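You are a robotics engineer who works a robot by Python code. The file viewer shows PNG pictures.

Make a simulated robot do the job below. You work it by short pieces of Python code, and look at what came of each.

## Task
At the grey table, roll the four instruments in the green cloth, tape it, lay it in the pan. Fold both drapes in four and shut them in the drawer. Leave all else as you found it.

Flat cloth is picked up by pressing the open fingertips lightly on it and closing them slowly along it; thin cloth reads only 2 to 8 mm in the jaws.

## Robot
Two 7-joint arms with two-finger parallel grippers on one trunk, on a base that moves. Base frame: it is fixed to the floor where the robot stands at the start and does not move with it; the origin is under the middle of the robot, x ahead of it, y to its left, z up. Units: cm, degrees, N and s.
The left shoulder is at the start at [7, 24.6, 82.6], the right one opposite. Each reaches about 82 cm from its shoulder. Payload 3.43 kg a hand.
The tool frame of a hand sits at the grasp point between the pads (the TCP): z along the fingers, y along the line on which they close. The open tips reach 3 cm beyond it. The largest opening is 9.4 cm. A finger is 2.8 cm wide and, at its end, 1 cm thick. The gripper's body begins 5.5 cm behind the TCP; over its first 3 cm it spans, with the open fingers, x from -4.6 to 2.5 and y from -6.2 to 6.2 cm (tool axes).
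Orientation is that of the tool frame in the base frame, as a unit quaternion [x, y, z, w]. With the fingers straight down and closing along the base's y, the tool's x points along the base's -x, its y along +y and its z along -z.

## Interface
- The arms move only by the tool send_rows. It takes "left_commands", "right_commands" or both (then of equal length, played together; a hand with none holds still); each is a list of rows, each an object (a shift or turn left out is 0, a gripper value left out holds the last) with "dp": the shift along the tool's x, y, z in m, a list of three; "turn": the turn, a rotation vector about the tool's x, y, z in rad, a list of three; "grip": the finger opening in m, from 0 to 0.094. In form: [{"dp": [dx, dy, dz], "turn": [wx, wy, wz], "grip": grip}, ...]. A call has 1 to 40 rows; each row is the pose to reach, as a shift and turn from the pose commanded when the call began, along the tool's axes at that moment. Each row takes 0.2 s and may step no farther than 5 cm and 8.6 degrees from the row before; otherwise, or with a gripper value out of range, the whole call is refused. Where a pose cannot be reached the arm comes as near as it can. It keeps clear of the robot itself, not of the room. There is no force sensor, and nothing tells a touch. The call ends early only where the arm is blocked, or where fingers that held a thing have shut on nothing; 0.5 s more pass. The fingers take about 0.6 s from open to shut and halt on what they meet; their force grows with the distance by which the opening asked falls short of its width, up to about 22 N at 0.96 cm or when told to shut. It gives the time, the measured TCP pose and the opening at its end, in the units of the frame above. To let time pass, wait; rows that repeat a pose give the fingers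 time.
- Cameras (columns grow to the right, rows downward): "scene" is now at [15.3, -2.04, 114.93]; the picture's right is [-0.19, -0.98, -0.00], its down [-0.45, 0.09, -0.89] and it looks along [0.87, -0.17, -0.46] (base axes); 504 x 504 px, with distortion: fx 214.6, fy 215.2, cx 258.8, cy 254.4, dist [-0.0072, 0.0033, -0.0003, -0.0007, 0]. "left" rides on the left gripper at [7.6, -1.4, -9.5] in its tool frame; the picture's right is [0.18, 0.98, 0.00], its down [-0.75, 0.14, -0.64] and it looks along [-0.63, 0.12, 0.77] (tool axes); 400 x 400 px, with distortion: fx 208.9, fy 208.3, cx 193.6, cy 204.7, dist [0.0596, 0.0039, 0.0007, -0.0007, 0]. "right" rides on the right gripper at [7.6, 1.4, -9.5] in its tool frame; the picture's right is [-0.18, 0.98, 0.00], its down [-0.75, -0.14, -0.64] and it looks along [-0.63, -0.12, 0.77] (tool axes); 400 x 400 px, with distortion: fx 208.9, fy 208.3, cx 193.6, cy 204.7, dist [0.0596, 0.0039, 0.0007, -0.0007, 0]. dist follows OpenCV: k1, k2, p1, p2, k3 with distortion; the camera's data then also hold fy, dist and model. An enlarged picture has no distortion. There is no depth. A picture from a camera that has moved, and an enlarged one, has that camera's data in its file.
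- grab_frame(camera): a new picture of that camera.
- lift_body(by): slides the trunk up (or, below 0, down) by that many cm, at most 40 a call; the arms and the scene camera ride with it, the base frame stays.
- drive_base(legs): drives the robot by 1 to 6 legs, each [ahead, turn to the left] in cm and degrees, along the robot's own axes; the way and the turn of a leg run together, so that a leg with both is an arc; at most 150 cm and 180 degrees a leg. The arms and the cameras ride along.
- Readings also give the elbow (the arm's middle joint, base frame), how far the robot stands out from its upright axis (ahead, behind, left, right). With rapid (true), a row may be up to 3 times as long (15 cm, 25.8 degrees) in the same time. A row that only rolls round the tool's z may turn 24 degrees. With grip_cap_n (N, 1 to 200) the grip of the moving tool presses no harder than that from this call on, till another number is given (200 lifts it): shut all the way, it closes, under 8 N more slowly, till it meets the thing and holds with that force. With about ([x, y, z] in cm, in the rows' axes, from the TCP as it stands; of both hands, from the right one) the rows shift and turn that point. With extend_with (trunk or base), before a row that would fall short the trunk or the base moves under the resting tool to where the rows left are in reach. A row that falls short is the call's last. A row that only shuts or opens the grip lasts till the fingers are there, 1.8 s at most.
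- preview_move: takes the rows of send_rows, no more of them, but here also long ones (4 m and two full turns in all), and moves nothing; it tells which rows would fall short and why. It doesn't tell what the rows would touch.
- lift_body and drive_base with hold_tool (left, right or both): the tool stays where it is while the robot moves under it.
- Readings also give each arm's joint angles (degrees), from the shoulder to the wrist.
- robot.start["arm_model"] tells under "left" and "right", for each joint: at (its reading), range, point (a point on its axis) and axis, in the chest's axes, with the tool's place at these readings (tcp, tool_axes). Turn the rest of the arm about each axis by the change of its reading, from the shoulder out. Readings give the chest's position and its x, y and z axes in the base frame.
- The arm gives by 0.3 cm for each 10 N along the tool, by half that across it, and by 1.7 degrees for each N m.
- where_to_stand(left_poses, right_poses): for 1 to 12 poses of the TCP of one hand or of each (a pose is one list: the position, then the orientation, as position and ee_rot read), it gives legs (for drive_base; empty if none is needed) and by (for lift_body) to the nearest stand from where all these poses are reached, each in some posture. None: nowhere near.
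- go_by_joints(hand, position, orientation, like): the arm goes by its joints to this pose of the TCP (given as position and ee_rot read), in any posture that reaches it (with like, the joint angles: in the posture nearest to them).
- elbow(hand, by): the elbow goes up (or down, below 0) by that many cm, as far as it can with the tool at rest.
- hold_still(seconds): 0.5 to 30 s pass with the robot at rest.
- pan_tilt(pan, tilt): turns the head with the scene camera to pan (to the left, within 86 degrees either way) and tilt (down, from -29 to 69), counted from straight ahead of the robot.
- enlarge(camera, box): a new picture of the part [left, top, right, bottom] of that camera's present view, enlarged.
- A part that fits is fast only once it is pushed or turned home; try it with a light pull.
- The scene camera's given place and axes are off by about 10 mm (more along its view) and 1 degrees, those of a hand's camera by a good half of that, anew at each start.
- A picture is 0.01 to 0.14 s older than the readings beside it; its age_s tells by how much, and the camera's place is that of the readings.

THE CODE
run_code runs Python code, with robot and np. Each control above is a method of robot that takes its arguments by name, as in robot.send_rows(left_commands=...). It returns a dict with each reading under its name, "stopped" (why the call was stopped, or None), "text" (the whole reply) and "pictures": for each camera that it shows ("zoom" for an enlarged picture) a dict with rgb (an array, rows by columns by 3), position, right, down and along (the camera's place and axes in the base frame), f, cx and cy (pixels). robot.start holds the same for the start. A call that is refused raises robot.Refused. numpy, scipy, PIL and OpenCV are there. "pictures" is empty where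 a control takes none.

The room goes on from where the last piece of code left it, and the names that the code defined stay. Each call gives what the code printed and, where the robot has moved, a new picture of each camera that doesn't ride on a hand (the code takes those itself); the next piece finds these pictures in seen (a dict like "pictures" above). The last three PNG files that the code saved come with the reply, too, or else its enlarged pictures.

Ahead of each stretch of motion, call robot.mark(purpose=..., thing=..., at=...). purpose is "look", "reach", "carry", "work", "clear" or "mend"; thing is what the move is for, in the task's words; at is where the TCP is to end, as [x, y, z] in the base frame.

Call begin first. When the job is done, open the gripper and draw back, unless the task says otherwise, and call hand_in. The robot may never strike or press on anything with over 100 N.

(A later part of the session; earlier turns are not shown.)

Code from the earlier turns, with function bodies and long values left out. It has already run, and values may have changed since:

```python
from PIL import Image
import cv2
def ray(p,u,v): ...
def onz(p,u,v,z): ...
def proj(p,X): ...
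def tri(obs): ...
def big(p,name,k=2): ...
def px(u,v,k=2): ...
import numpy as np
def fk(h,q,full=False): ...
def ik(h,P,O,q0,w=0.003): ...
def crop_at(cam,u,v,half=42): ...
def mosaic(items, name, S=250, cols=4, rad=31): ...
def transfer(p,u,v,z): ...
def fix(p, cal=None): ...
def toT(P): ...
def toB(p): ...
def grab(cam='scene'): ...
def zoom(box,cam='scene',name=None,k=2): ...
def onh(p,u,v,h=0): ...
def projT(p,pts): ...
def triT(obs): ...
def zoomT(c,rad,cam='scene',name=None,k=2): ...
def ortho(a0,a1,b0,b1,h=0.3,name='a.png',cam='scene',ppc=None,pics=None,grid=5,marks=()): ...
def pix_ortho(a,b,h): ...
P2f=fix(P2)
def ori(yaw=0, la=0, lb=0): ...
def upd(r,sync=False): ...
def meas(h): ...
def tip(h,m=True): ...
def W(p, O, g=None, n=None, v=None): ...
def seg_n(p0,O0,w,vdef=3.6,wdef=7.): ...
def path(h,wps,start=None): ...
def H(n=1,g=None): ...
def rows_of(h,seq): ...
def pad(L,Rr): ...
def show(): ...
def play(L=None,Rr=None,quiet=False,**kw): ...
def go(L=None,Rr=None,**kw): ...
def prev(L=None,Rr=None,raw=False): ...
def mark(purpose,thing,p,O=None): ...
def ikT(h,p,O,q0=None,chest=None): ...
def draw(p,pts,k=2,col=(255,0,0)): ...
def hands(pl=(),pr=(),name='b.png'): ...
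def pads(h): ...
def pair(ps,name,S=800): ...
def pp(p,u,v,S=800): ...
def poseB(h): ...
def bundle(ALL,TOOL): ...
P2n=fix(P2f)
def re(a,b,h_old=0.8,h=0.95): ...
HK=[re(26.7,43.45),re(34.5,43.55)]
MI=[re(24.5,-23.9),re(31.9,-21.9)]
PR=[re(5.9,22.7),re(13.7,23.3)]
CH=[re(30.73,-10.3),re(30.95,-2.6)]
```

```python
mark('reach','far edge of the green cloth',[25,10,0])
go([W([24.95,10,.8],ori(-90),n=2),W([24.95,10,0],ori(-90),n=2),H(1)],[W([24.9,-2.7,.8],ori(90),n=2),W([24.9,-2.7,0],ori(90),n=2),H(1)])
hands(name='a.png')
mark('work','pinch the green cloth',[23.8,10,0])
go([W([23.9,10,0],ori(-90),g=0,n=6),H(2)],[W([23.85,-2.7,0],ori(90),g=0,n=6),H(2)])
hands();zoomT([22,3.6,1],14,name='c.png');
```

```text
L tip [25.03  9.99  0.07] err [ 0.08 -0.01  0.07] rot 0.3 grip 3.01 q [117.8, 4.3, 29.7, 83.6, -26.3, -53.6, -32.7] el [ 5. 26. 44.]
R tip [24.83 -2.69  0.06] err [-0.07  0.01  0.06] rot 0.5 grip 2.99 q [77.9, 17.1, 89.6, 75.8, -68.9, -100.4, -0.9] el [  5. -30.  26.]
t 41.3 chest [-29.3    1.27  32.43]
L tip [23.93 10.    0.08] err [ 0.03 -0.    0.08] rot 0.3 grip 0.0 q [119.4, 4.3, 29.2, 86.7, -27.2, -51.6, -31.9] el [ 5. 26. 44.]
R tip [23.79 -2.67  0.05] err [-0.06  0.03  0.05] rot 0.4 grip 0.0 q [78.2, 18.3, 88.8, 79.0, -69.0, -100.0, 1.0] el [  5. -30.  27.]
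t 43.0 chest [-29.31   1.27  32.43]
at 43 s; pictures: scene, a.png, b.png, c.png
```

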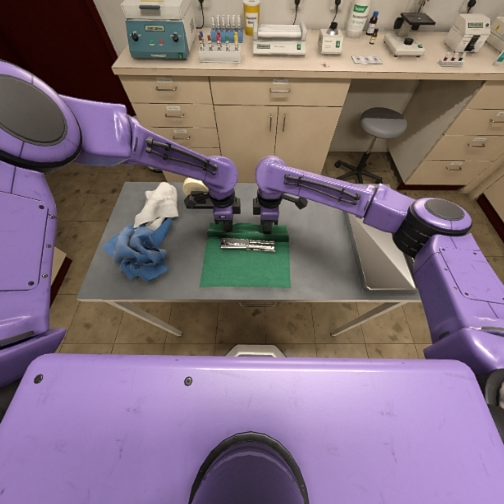

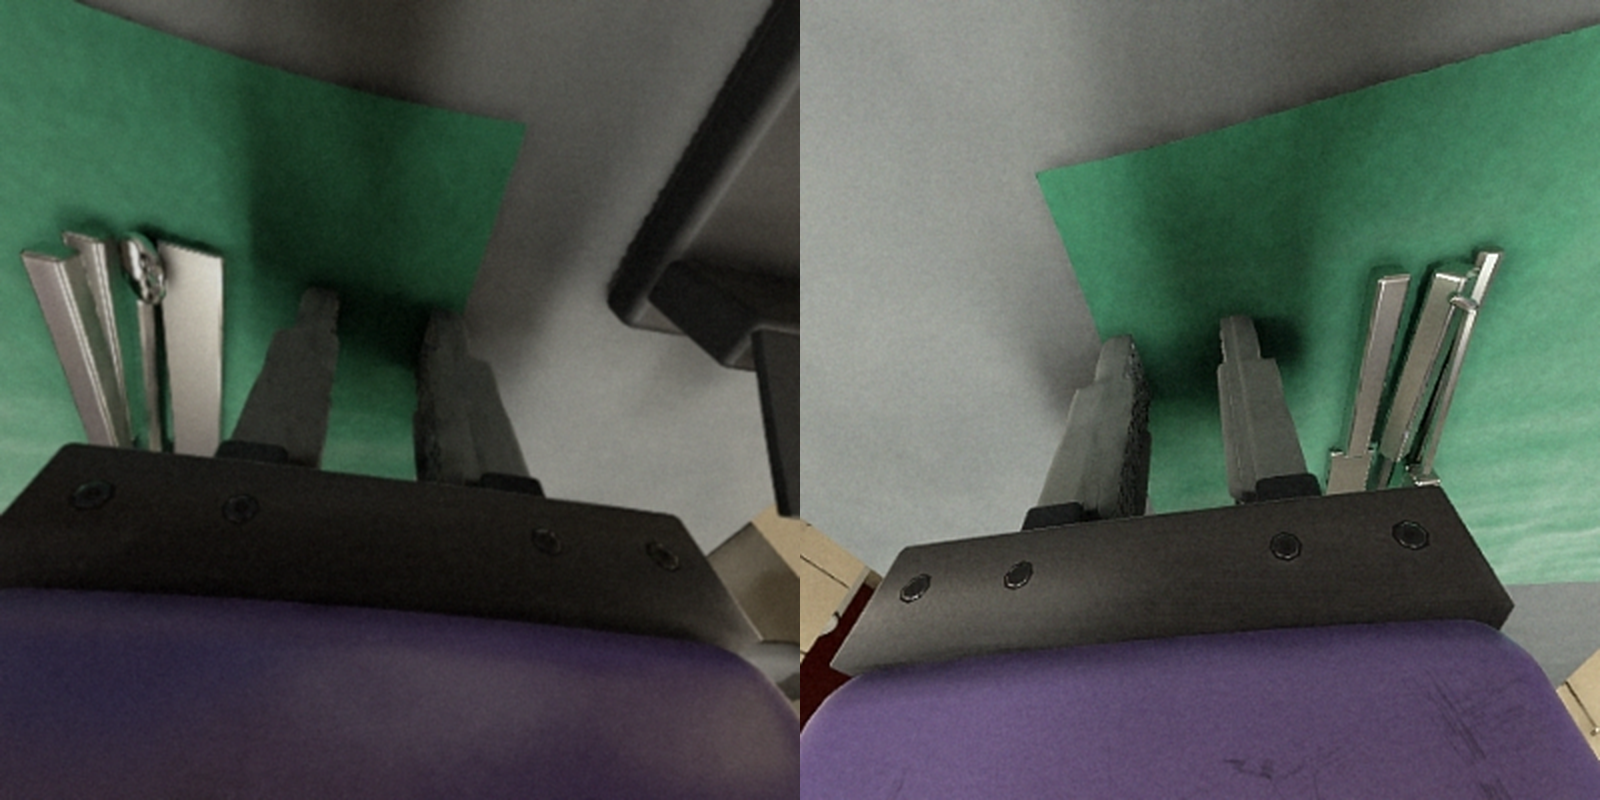

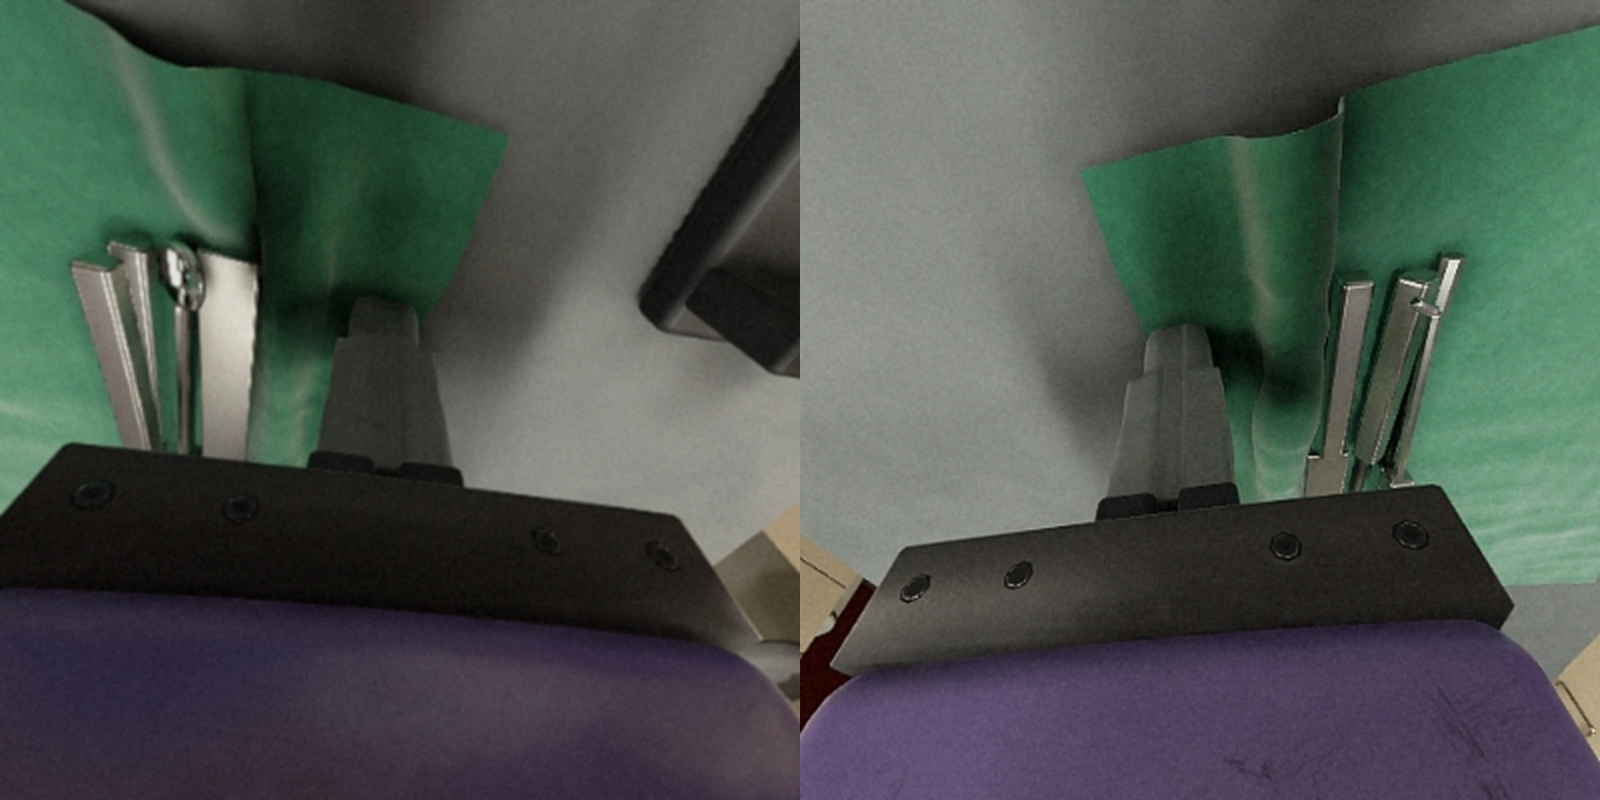

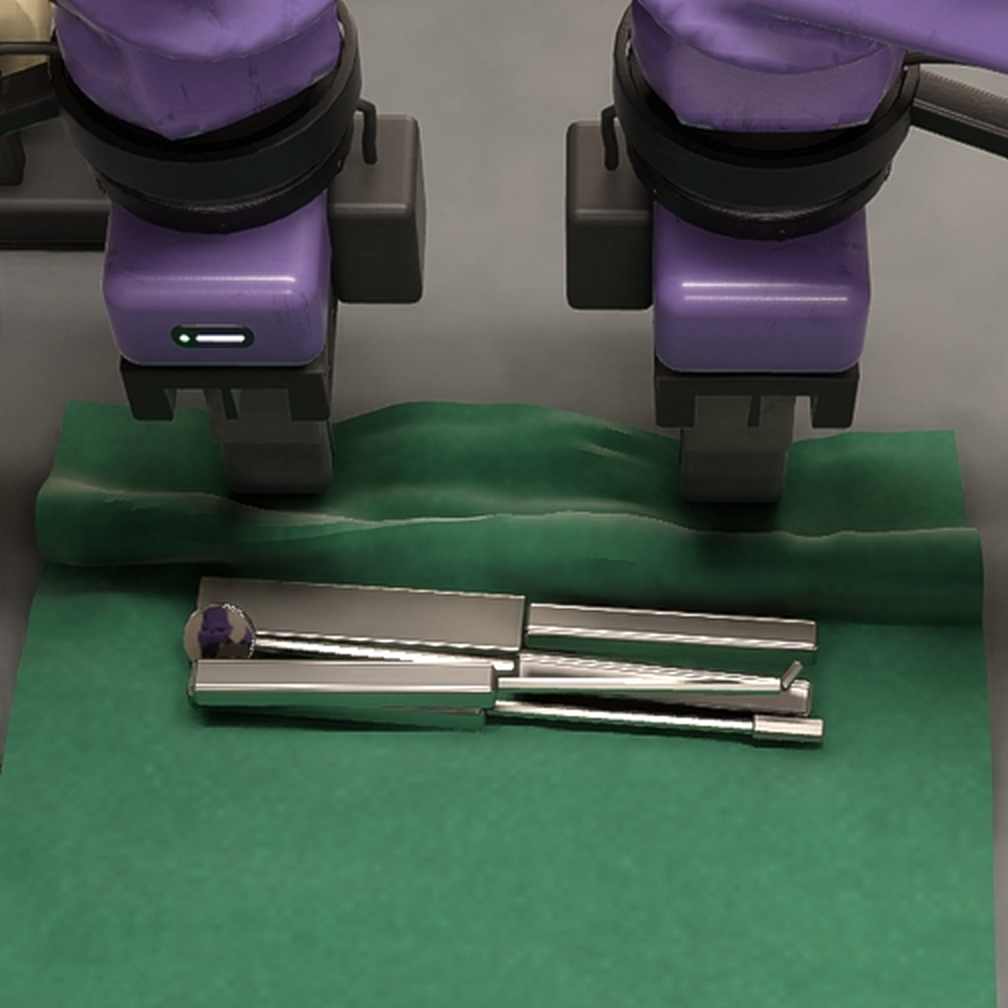

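```python
mark('mend','far edge of the green cloth',[24.8,10,-.25])
go([W([23.9,10,-.12],ori(-90),n=1),W([26.2,10,-.12],ori(-90),n=3),H(1),W([26.2,10,.9],ori(-90),n=1),W([24.8,10,.9],ori(-90),g=3.4,n=2),H(1)],
   [W([23.85,-2.7,-.12],ori(90),n=1),W([26.15,-2.7,-.12],ori(90),n=3),H(1),W([26.15,-2.7,.9],ori(90),n=1),W([24.75,-2.7,.9],ori(90),g=3.4,n=2),H(1)])
hands(name='a.png');zoomT([22,3.6,1],14,name='c.png');
```

```text
L tip [24.8  10.05  0.97] err [0.   0.05 0.07] rot 0.2 grip 3.41 q [119.5, 4.5, 29.6, 84.8, -25.6, -54.0, -32.7] el [ 5. 26. 44.]
R tip [24.71 -2.68  0.96] err [-0.04  0.02  0.06] rot 0.5 grip 3.41 q [79.1, 17.4, 89.4, 76.8, -67.7, -101.1, 0.1] el [  5. -30.  27.]
t 45.4 chest [-29.29   1.27  32.38]
at 45 s; pictures: scene, a.png, c.png
```

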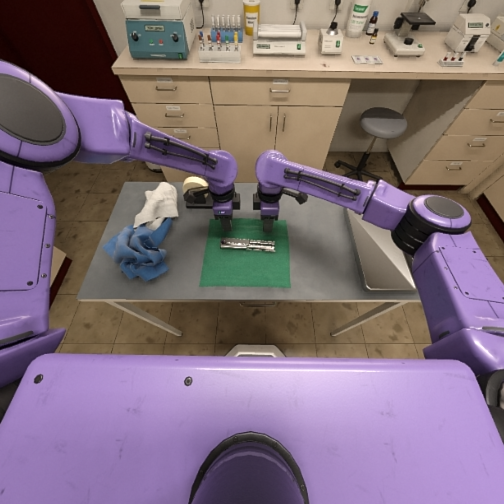

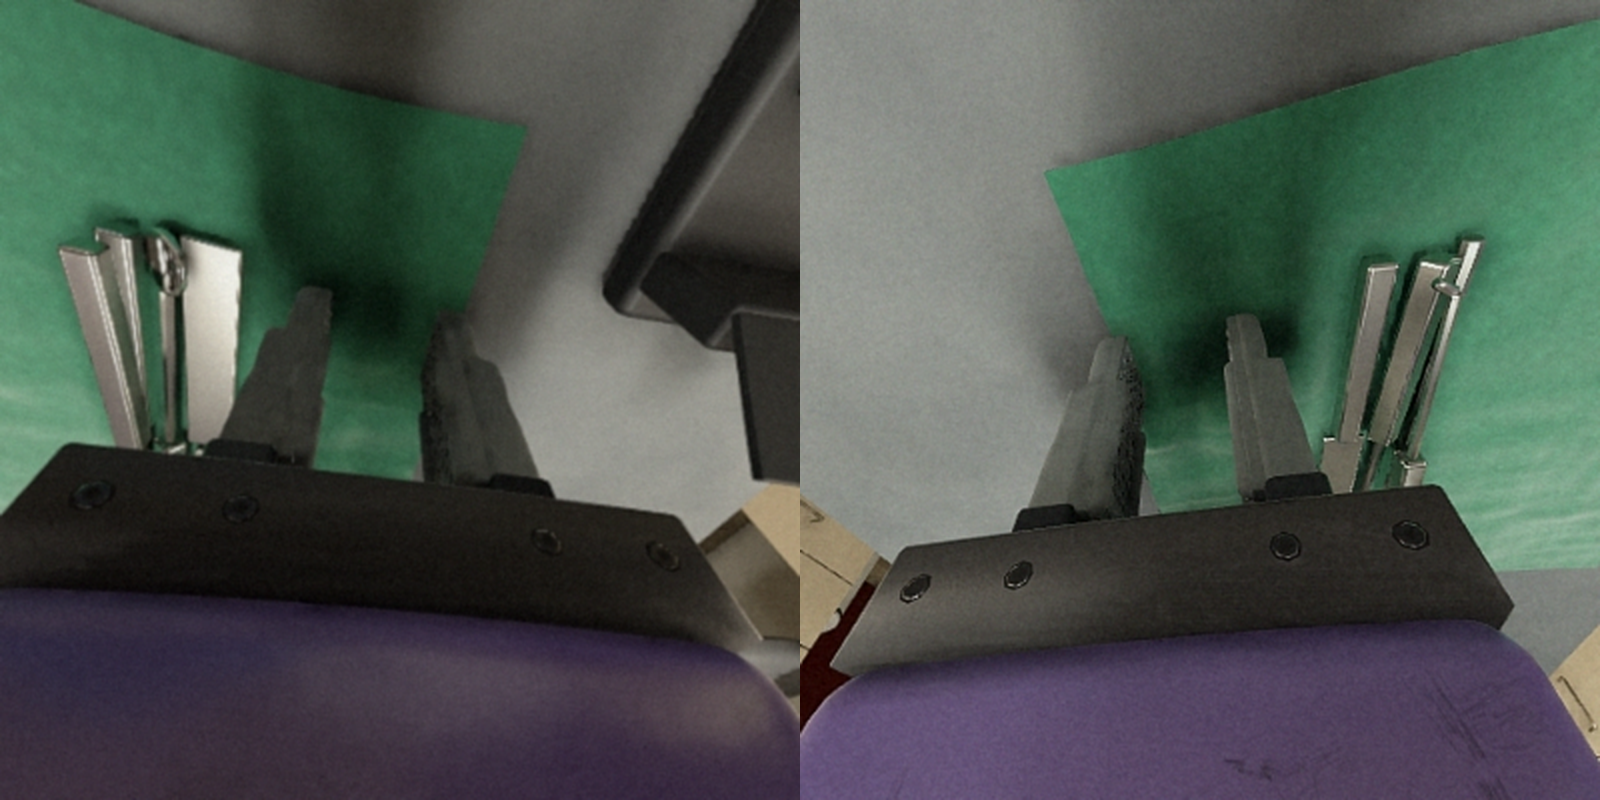

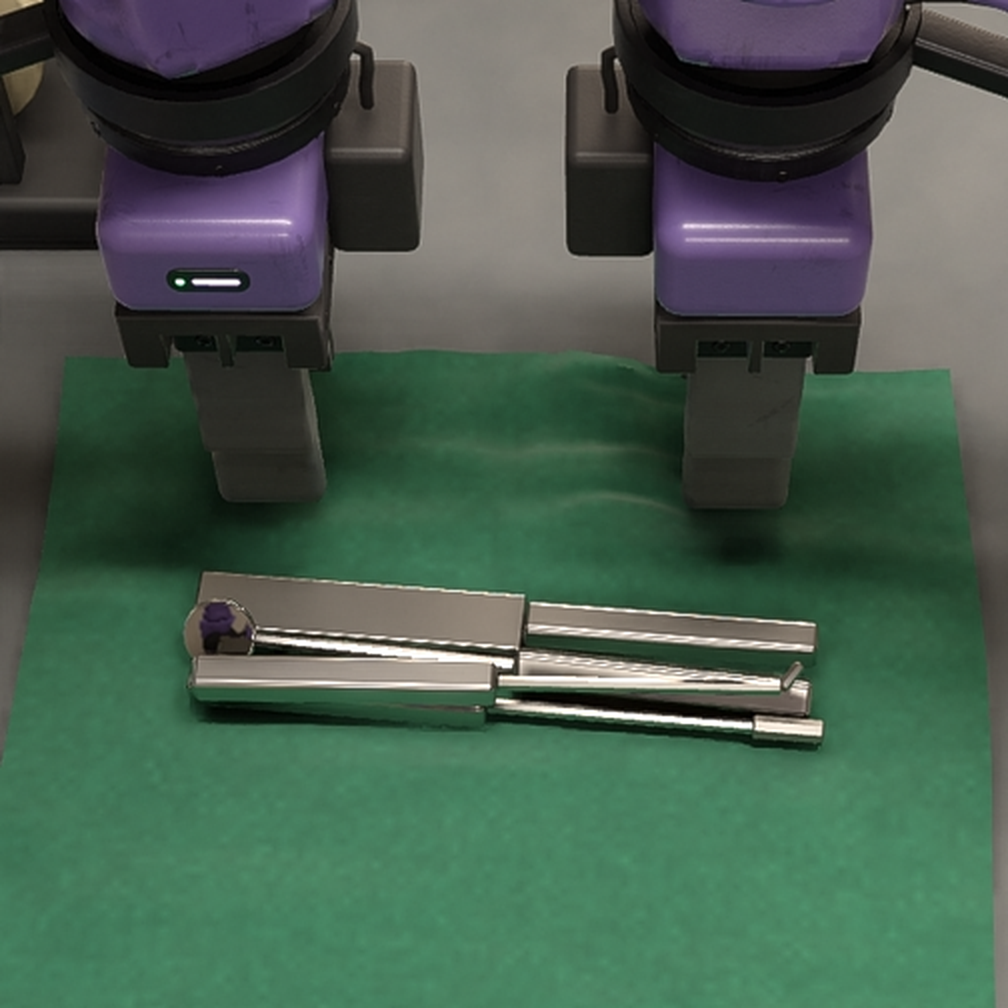

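```python
mark('work','pinch the green cloth',[24,10,-.3])
go([W([24.7,10,-.3],ori(-90),n=2),H(1)],[W([24.6,-2.7,-.3],ori(90),n=2),H(1)])
go([W([23.7,10,-.3],ori(-90),g=0,n=8),H(2)],[W([23.6,-2.7,-.3],ori(90),g=0,n=8),H(2)])
hands(name='a.png');zoomT([22,3.6,1],14,name='c.png');
```

```text
L tip [24.69 10.01  0.05] err [-0.01  0.01  0.35] rot 0.3 grip 3.41 q [118.1, 4.0, 29.3, 84.2, -26.2, -52.8, -32.8] el [ 5. 26. 44.]
R tip [24.51 -2.67  0.03] err [-0.09  0.03  0.33] rot 0.3 grip 3.41 q [77.1, 17.4, 90.4, 76.7, -69.9, -100.9, -0.1] el [  5. -30.  26.]
t 46.3 chest [-29.44   1.27  32.44]
L tip [23.8   9.98  0.05] err [ 0.1  -0.02  0.35] rot 0.5 grip 0.77 q [119.5, 4.2, 28.9, 86.9, -26.9, -51.1, -32.2] el [ 5. 26. 44.]
R tip [23.56 -2.64  0.03] err [-0.04  0.06  0.33] rot 0.4 grip 0.75 q [77.5, 18.6, 89.6, 79.8, -69.9, -100.3, 1.7] el [  5. -30.  26.]
t 48.4 chest [-29.39   1.26  32.42]
at 48 s; pictures: scene, a.png, c.png
```

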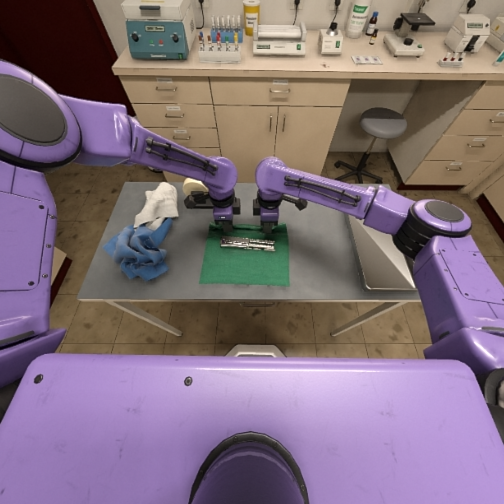

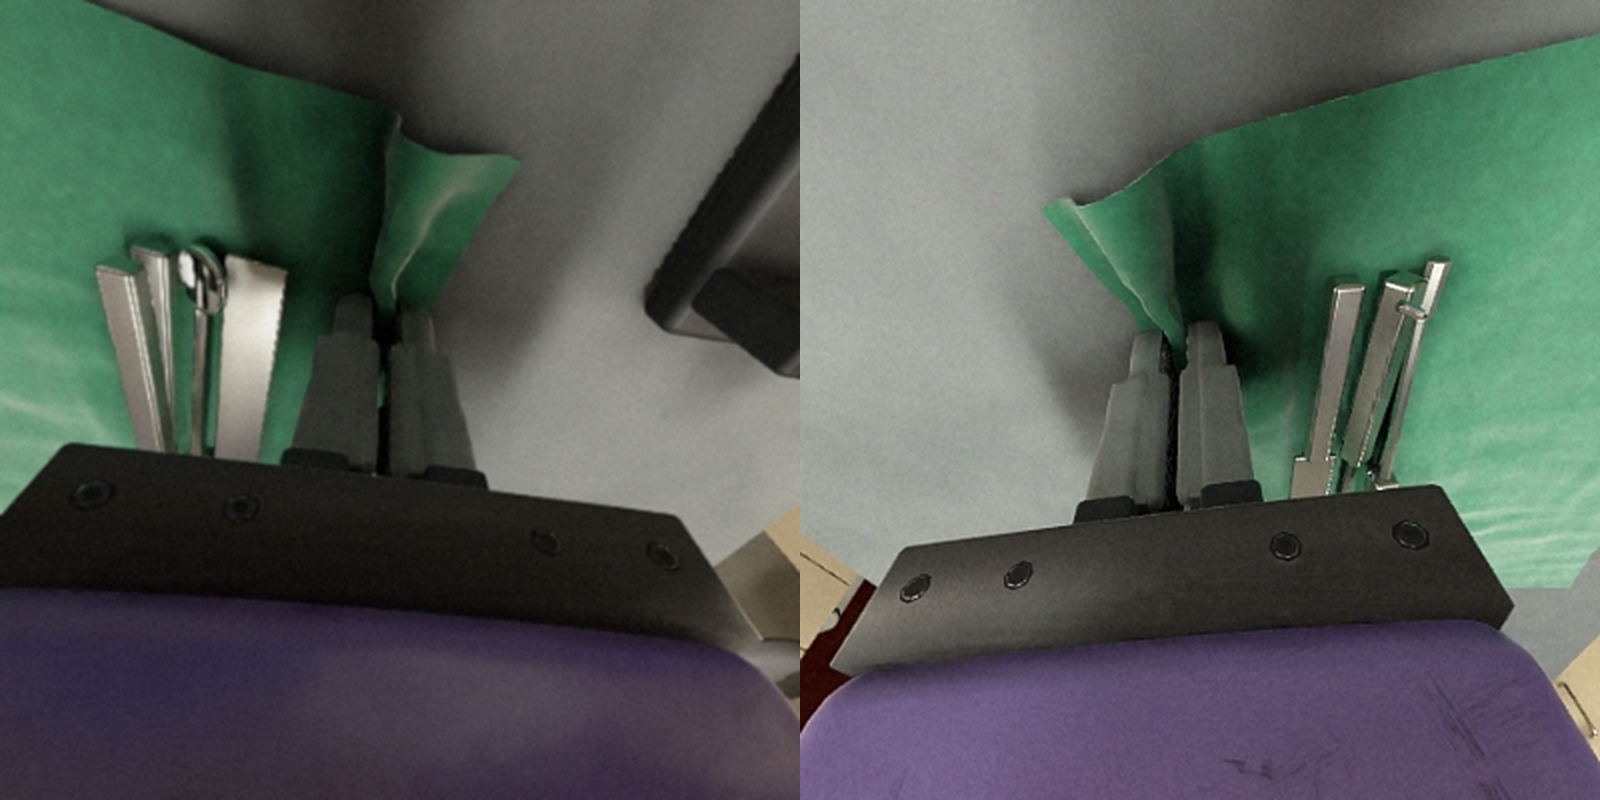

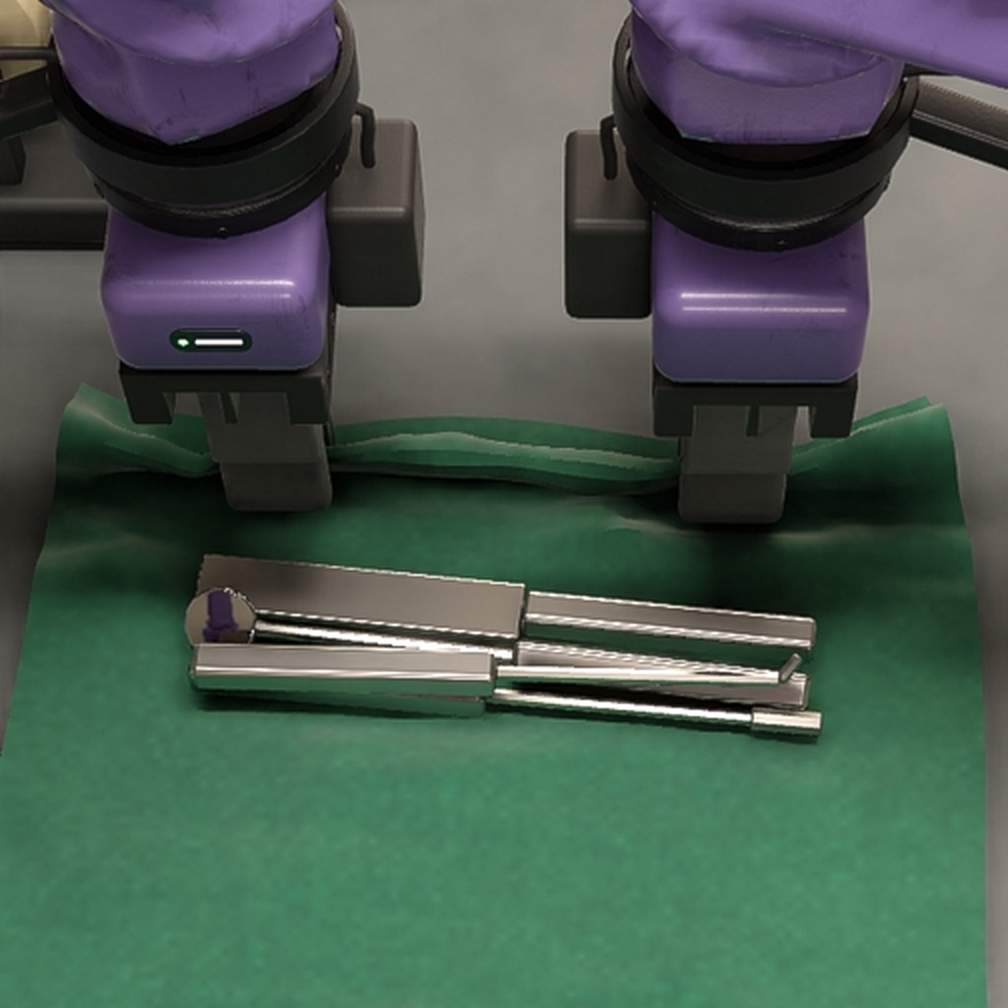

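```python
def both(lst,bl=10,br=-2.7,da=0):
    # lst: (a,h,lean,grip,n)
    return [W([a,bl,h],ori(-90,la),g=g,n=n) for a,h,la,g,n in lst],[W([a+da,br,h],ori(90,la),g=g,n=n) for a,h,la,g,n in lst]
mark('work','roll the green cloth over the instruments',[16,10,3.3])
go(*both([(23.0,1.8,-7,None,2),(21.2,3.3,-16,None,2),(18.6,3.7,-26,None,2),(16,3.4,-35,None,3)],da=-.2))
def look(c=(17,3.6,1),rad=14):
    hands(name='a.png');return zoomT(c,rad,name='c.png')
look();
```

```text
L tip [16.   10.    3.53] err [-0.   -0.    0.13] rot 0.2 grip 0.75 q [139.3, -4.1, 29.3, 130.5, -116.8, -42.1, 67.2] el [-1. 22. 53.]
R tip [15.73 -2.7   3.48] err [-0.07  0.    0.08] rot 0.6 grip 0.75 q [80.3, 30.3, 78.5, 123.9, -109.0, -102.9, 40.9] el [  3. -36.  27.]
t 51.1 chest [-29.3    1.28  32.43]
at 52 s; pictures: scene, a.png, c.png
```

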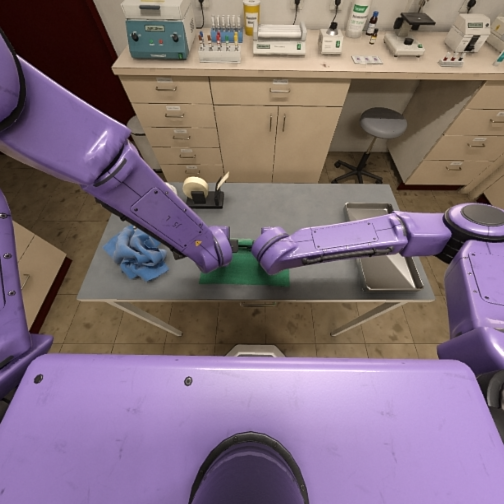

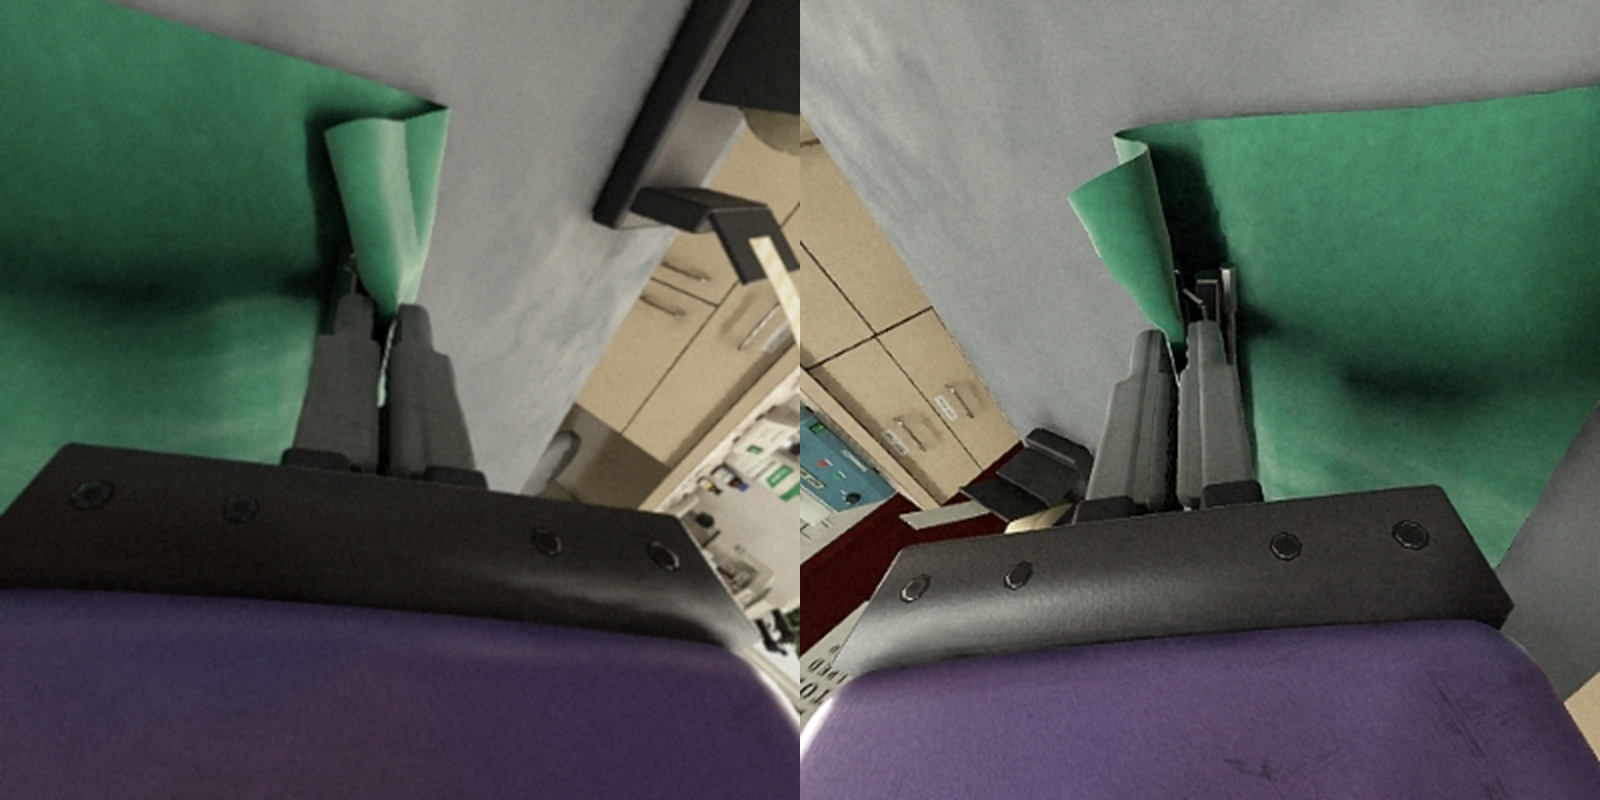

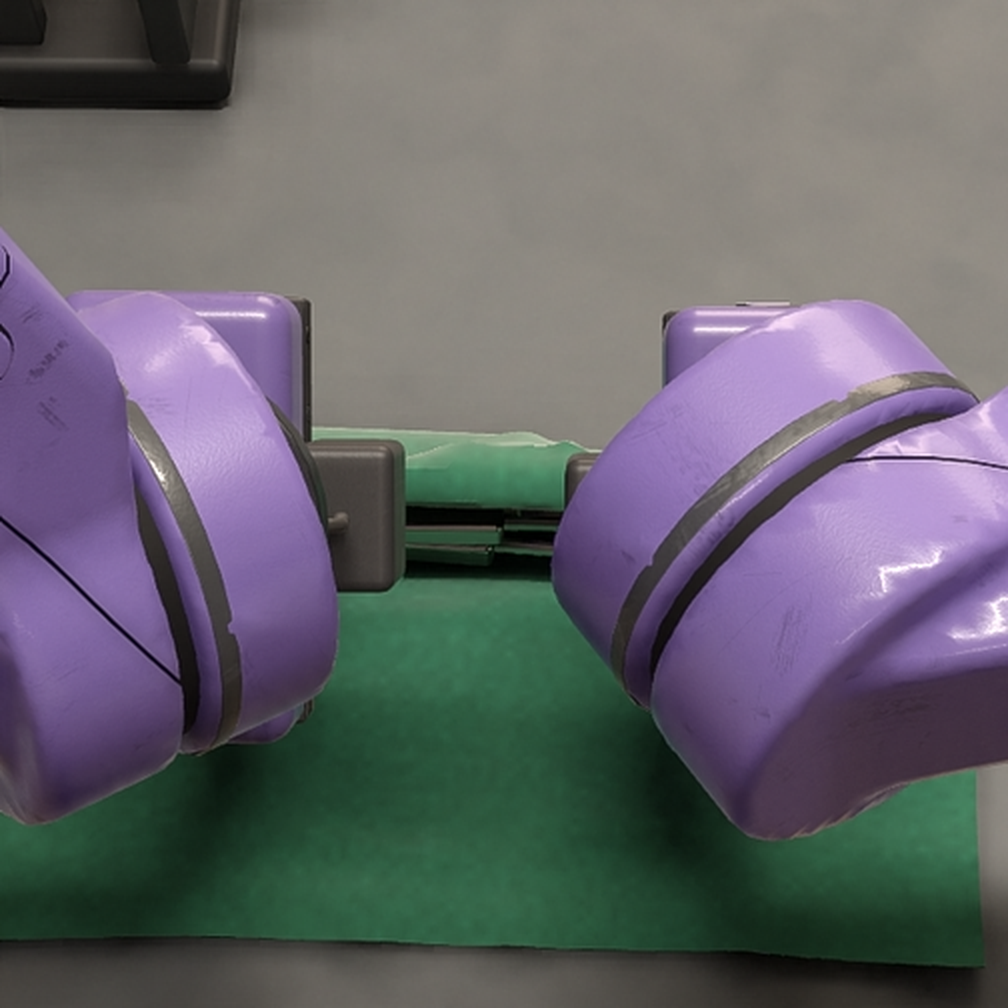

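```python
def ends(a=16,rad=6,name='a.png',bl=13,br=-6,h=1.5):
    l=zoomT([a,bl,h],rad,'left');r=zoomT([a,br,h],rad,'right')
    Image.fromarray(np.hstack([cv2.resize(p['rgb'],(800,800),interpolation=cv2.INTER_CUBIC) for p in(l,r)])).save(name);return l,r
el,er=ends()
print(onh(er,*px(600,400),0))
zs=zoomT([16,3.6,1],4.5,name='b.png')
for uv in((500,500),(500,600),(500,700)): print(uv,onh(zs,*px(*uv),0.2))
```

```text
[13.55 -5.35 -0.  ]
(500, 500) [16.4   3.69  0.2 ]
(500, 600) [14.98  3.65  0.2 ]
(500, 700) [13.59  3.62  0.2 ]
at 52 s; pictures: a.png, b.png
```

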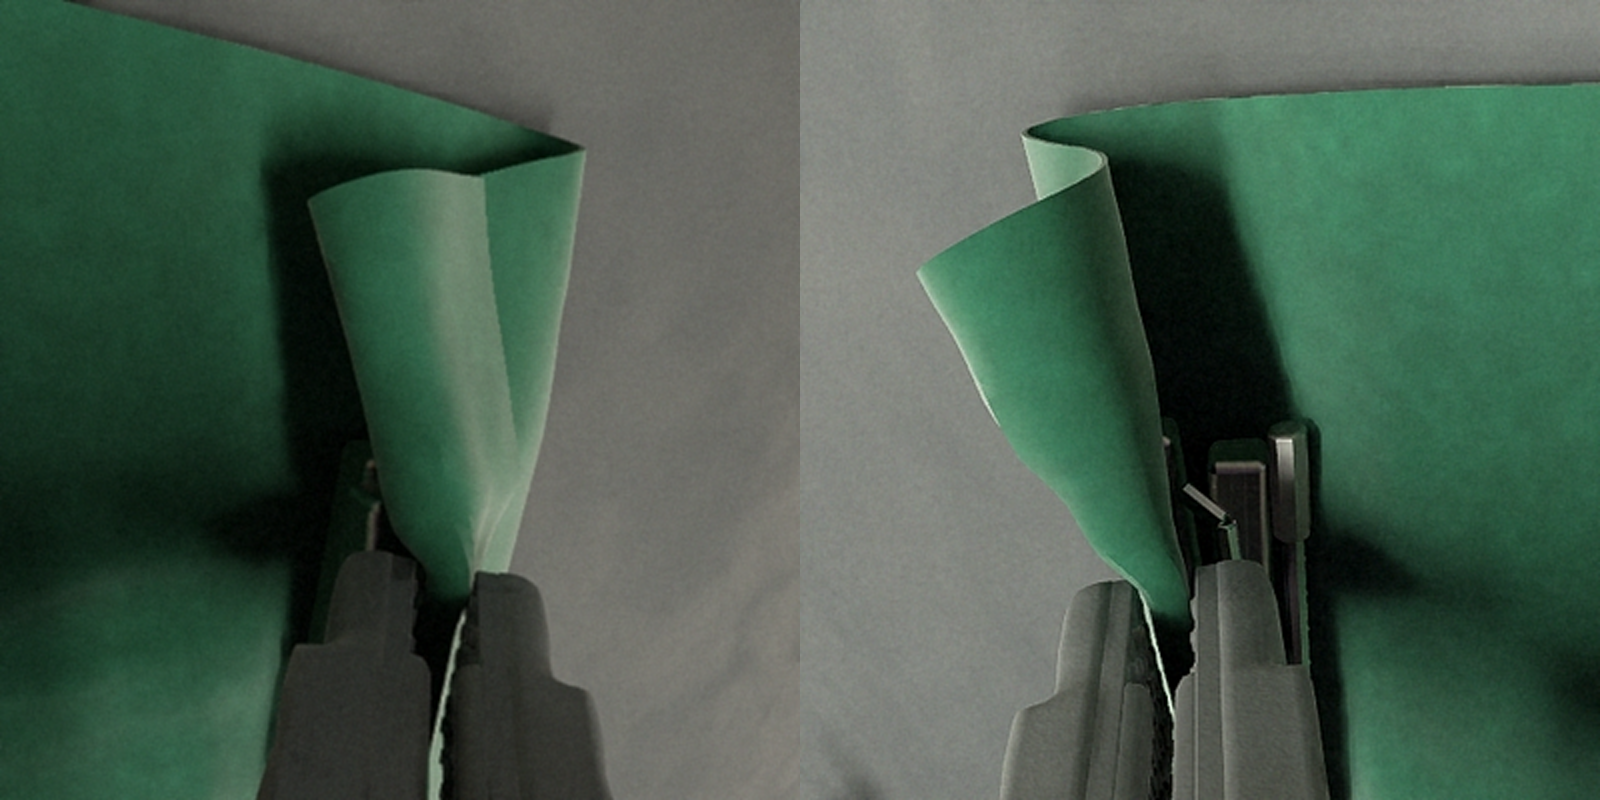

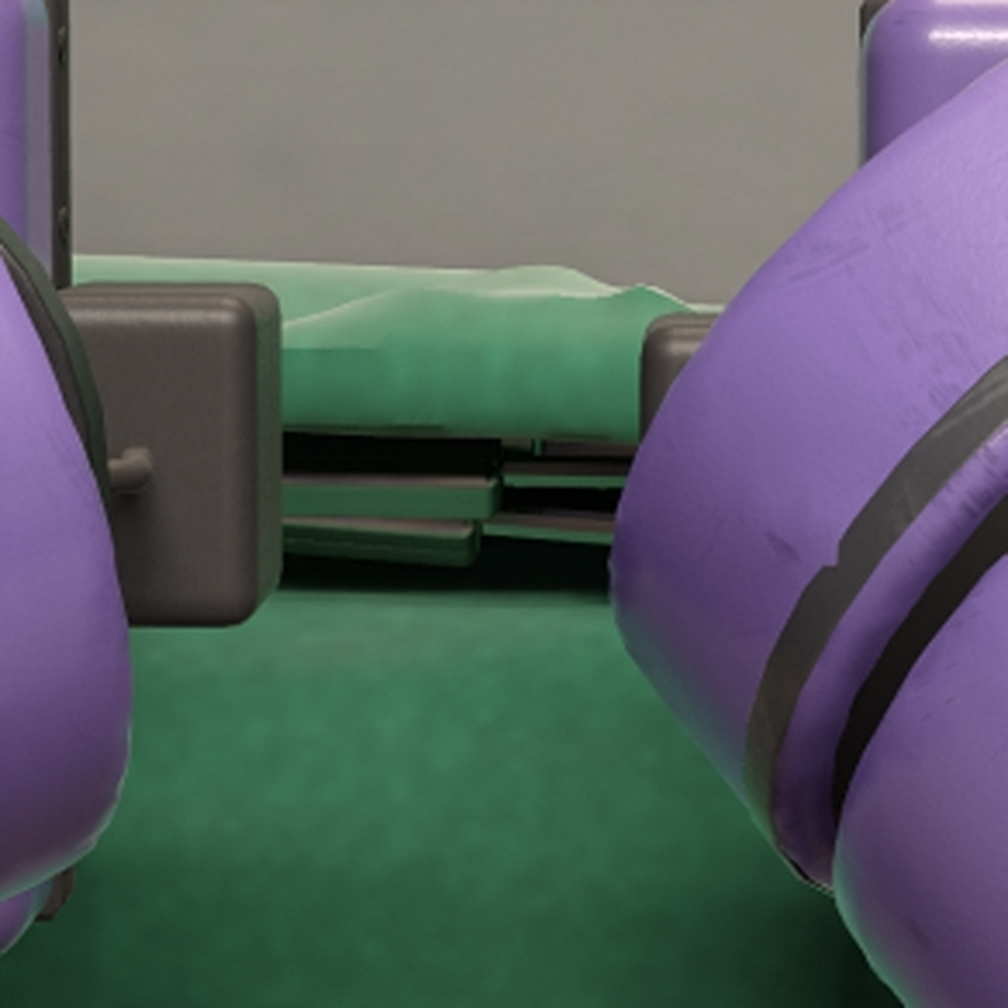

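```python
mark('work','roll the green cloth over the instruments',[14,10,2.4])
go(*both([(14.8,3.0,-42,None,2),(14.0,2.3,-48,None,2)],da=-.1))
ends(a=15,name='b.png')
mark('work','regrip the roll',[11.5,-2.7,4])
go(None,[H(2,g=3.6),W([11.2,-2.7,4.6],ori(90,-44),n=3)])
ends(a=15,name='a.png',rad=7);
```

```text
L tip [14.02  9.98  2.34] err [ 0.02 -0.02  0.04] rot 0.2 grip 0.75 q [131.4, -9.6, 30.4, 135.4, -122.9, -69.5, 93.9] el [ 1. 19. 49.]
R tip [13.81 -2.71  2.37] err [-0.09 -0.01  0.07] rot 0.5 grip 0.75 q [76.4, 28.0, 70.8, 128.6, -124.9, -112.8, 55.2] el [  3. -35.  25.]
t 52.9 chest [-29.29   1.26  32.43]
L tip [14.02  9.99  2.37] err [ 0.02 -0.01  0.07] rot 0.3 grip 0.75 q [131.5, -9.5, 30.5, 135.4, -122.9, -69.4, 93.8] el [ 1. 19. 49.]
R tip [11.08 -2.78  4.71] err [-0.12 -0.08  0.11] rot 0.5 grip 3.65 q [77.1, 28.9, 75.0, 134.2, -114.9, -118.8, 57.6] el [  3. -35.  26.]
t 54.7 chest [-29.3    1.27  32.44]
at 55 s; pictures: scene, b.png, a.png
```

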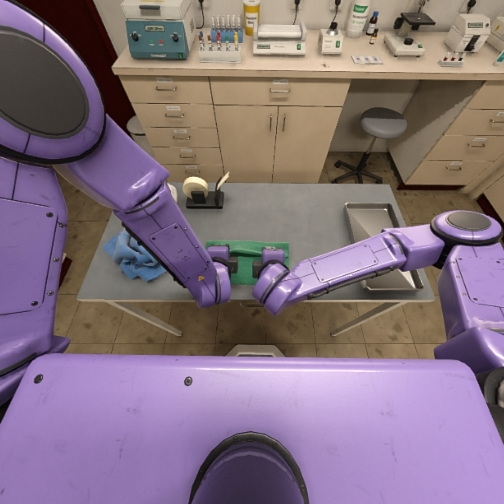

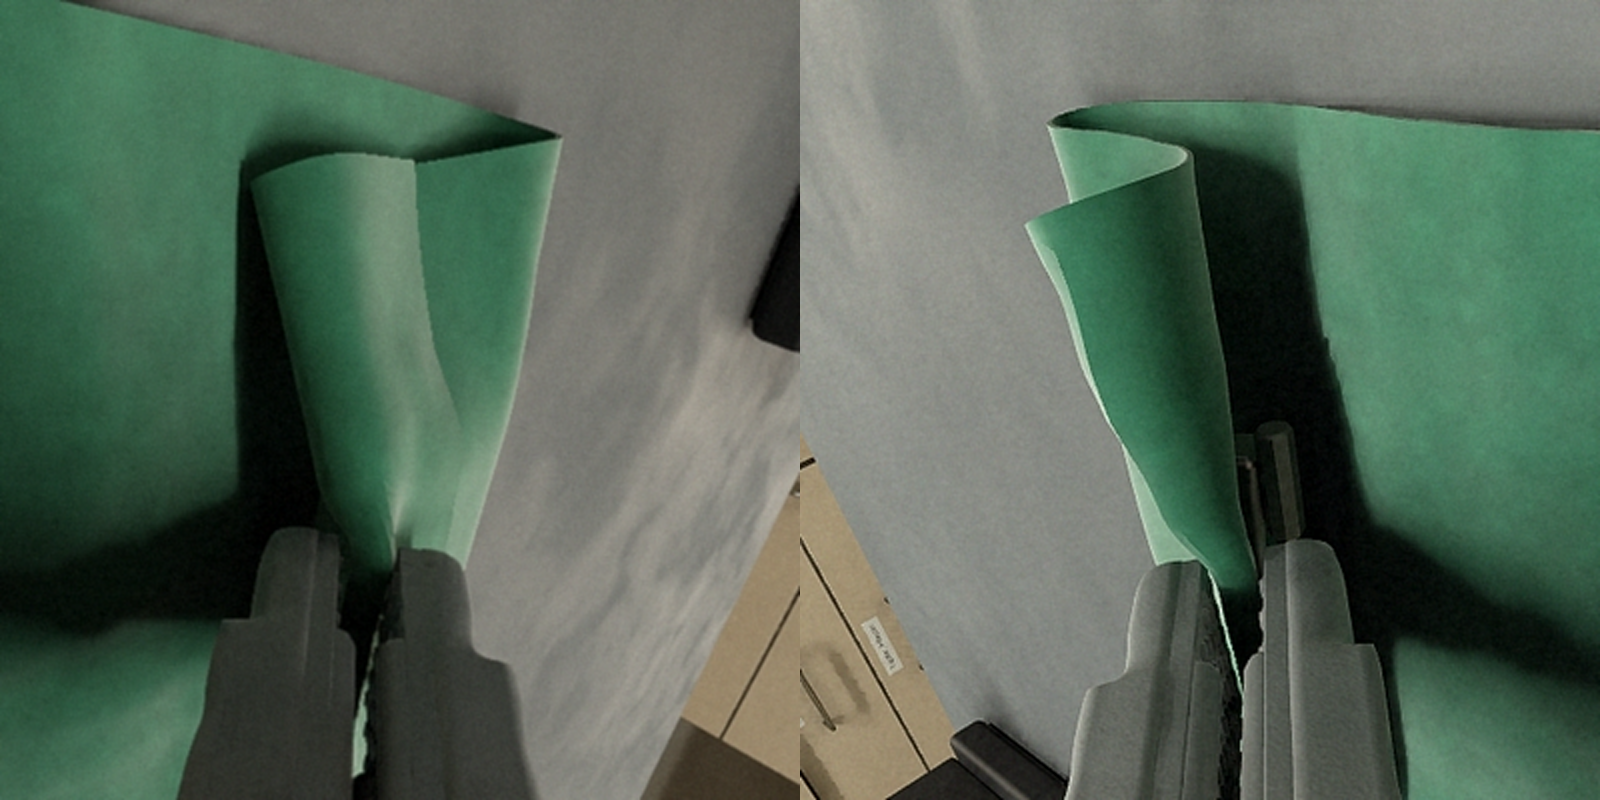

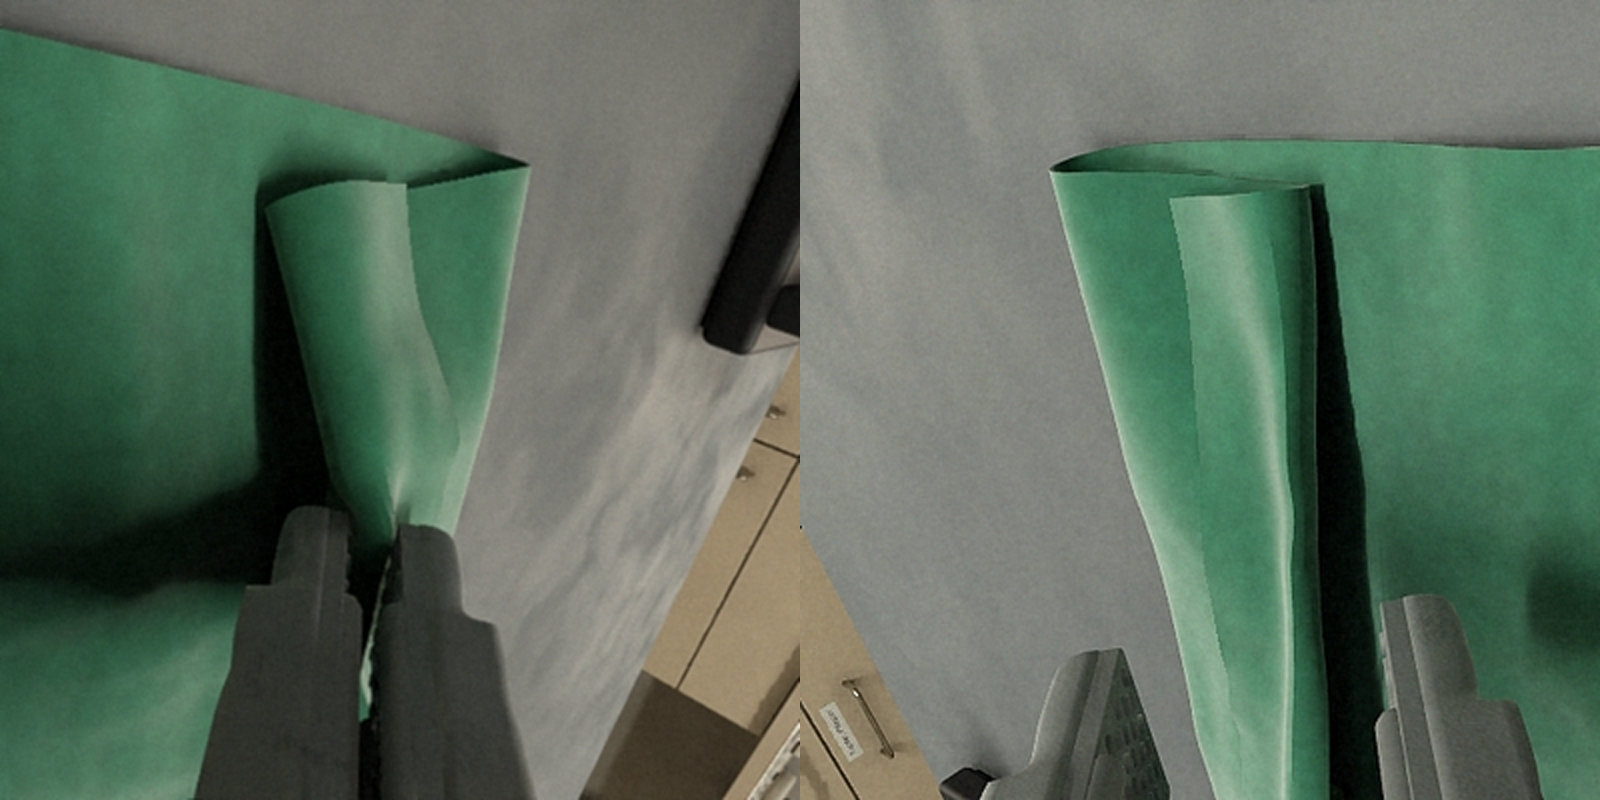

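```python
mark('work','regrip the roll',[19,9.5,5.5])
go([H(2,g=3.6),W([11.4,10,4.8],ori(-90,-44),n=3),W([15,9.7,7],ori(-90,-15),n=5),W([19,9.5,5.5],ori(-90,15),g=1.5,n=5)],
   [H(5),W([15,-2.5,7],ori(90,-15),n=5),W([19,-2.3,5.5],ori(90,15),g=1.5,n=5)])
ends(a=16,name='a.png',rad=7);S4=zoomT([14,3.6,1],14.5,name='b.png');ortho(0,24,-12,20,h=1.5,name='c.png',grid=2);
```

```text
L tip [18.99  9.52  5.54] err [-0.01  0.02  0.04] rot 0.6 grip 1.52 q [117.5, 13.9, 42.3, 86.2, -19.0, -78.7, -23.5] el [ 4. 30. 44.]
R tip [18.93 -2.33  5.6 ] err [-0.07 -0.03  0.1 ] rot 0.7 grip 1.52 q [82.0, 18.0, 91.7, 78.8, -45.0, -116.5, 8.9] el [  5. -30.  29.]
t 58.5 chest [-29.27   1.3   32.46]
c.png: a=24-y/40.62, b=20-x/40.62
at 58 s; pictures: scene, a.png, b.png, c.png
```

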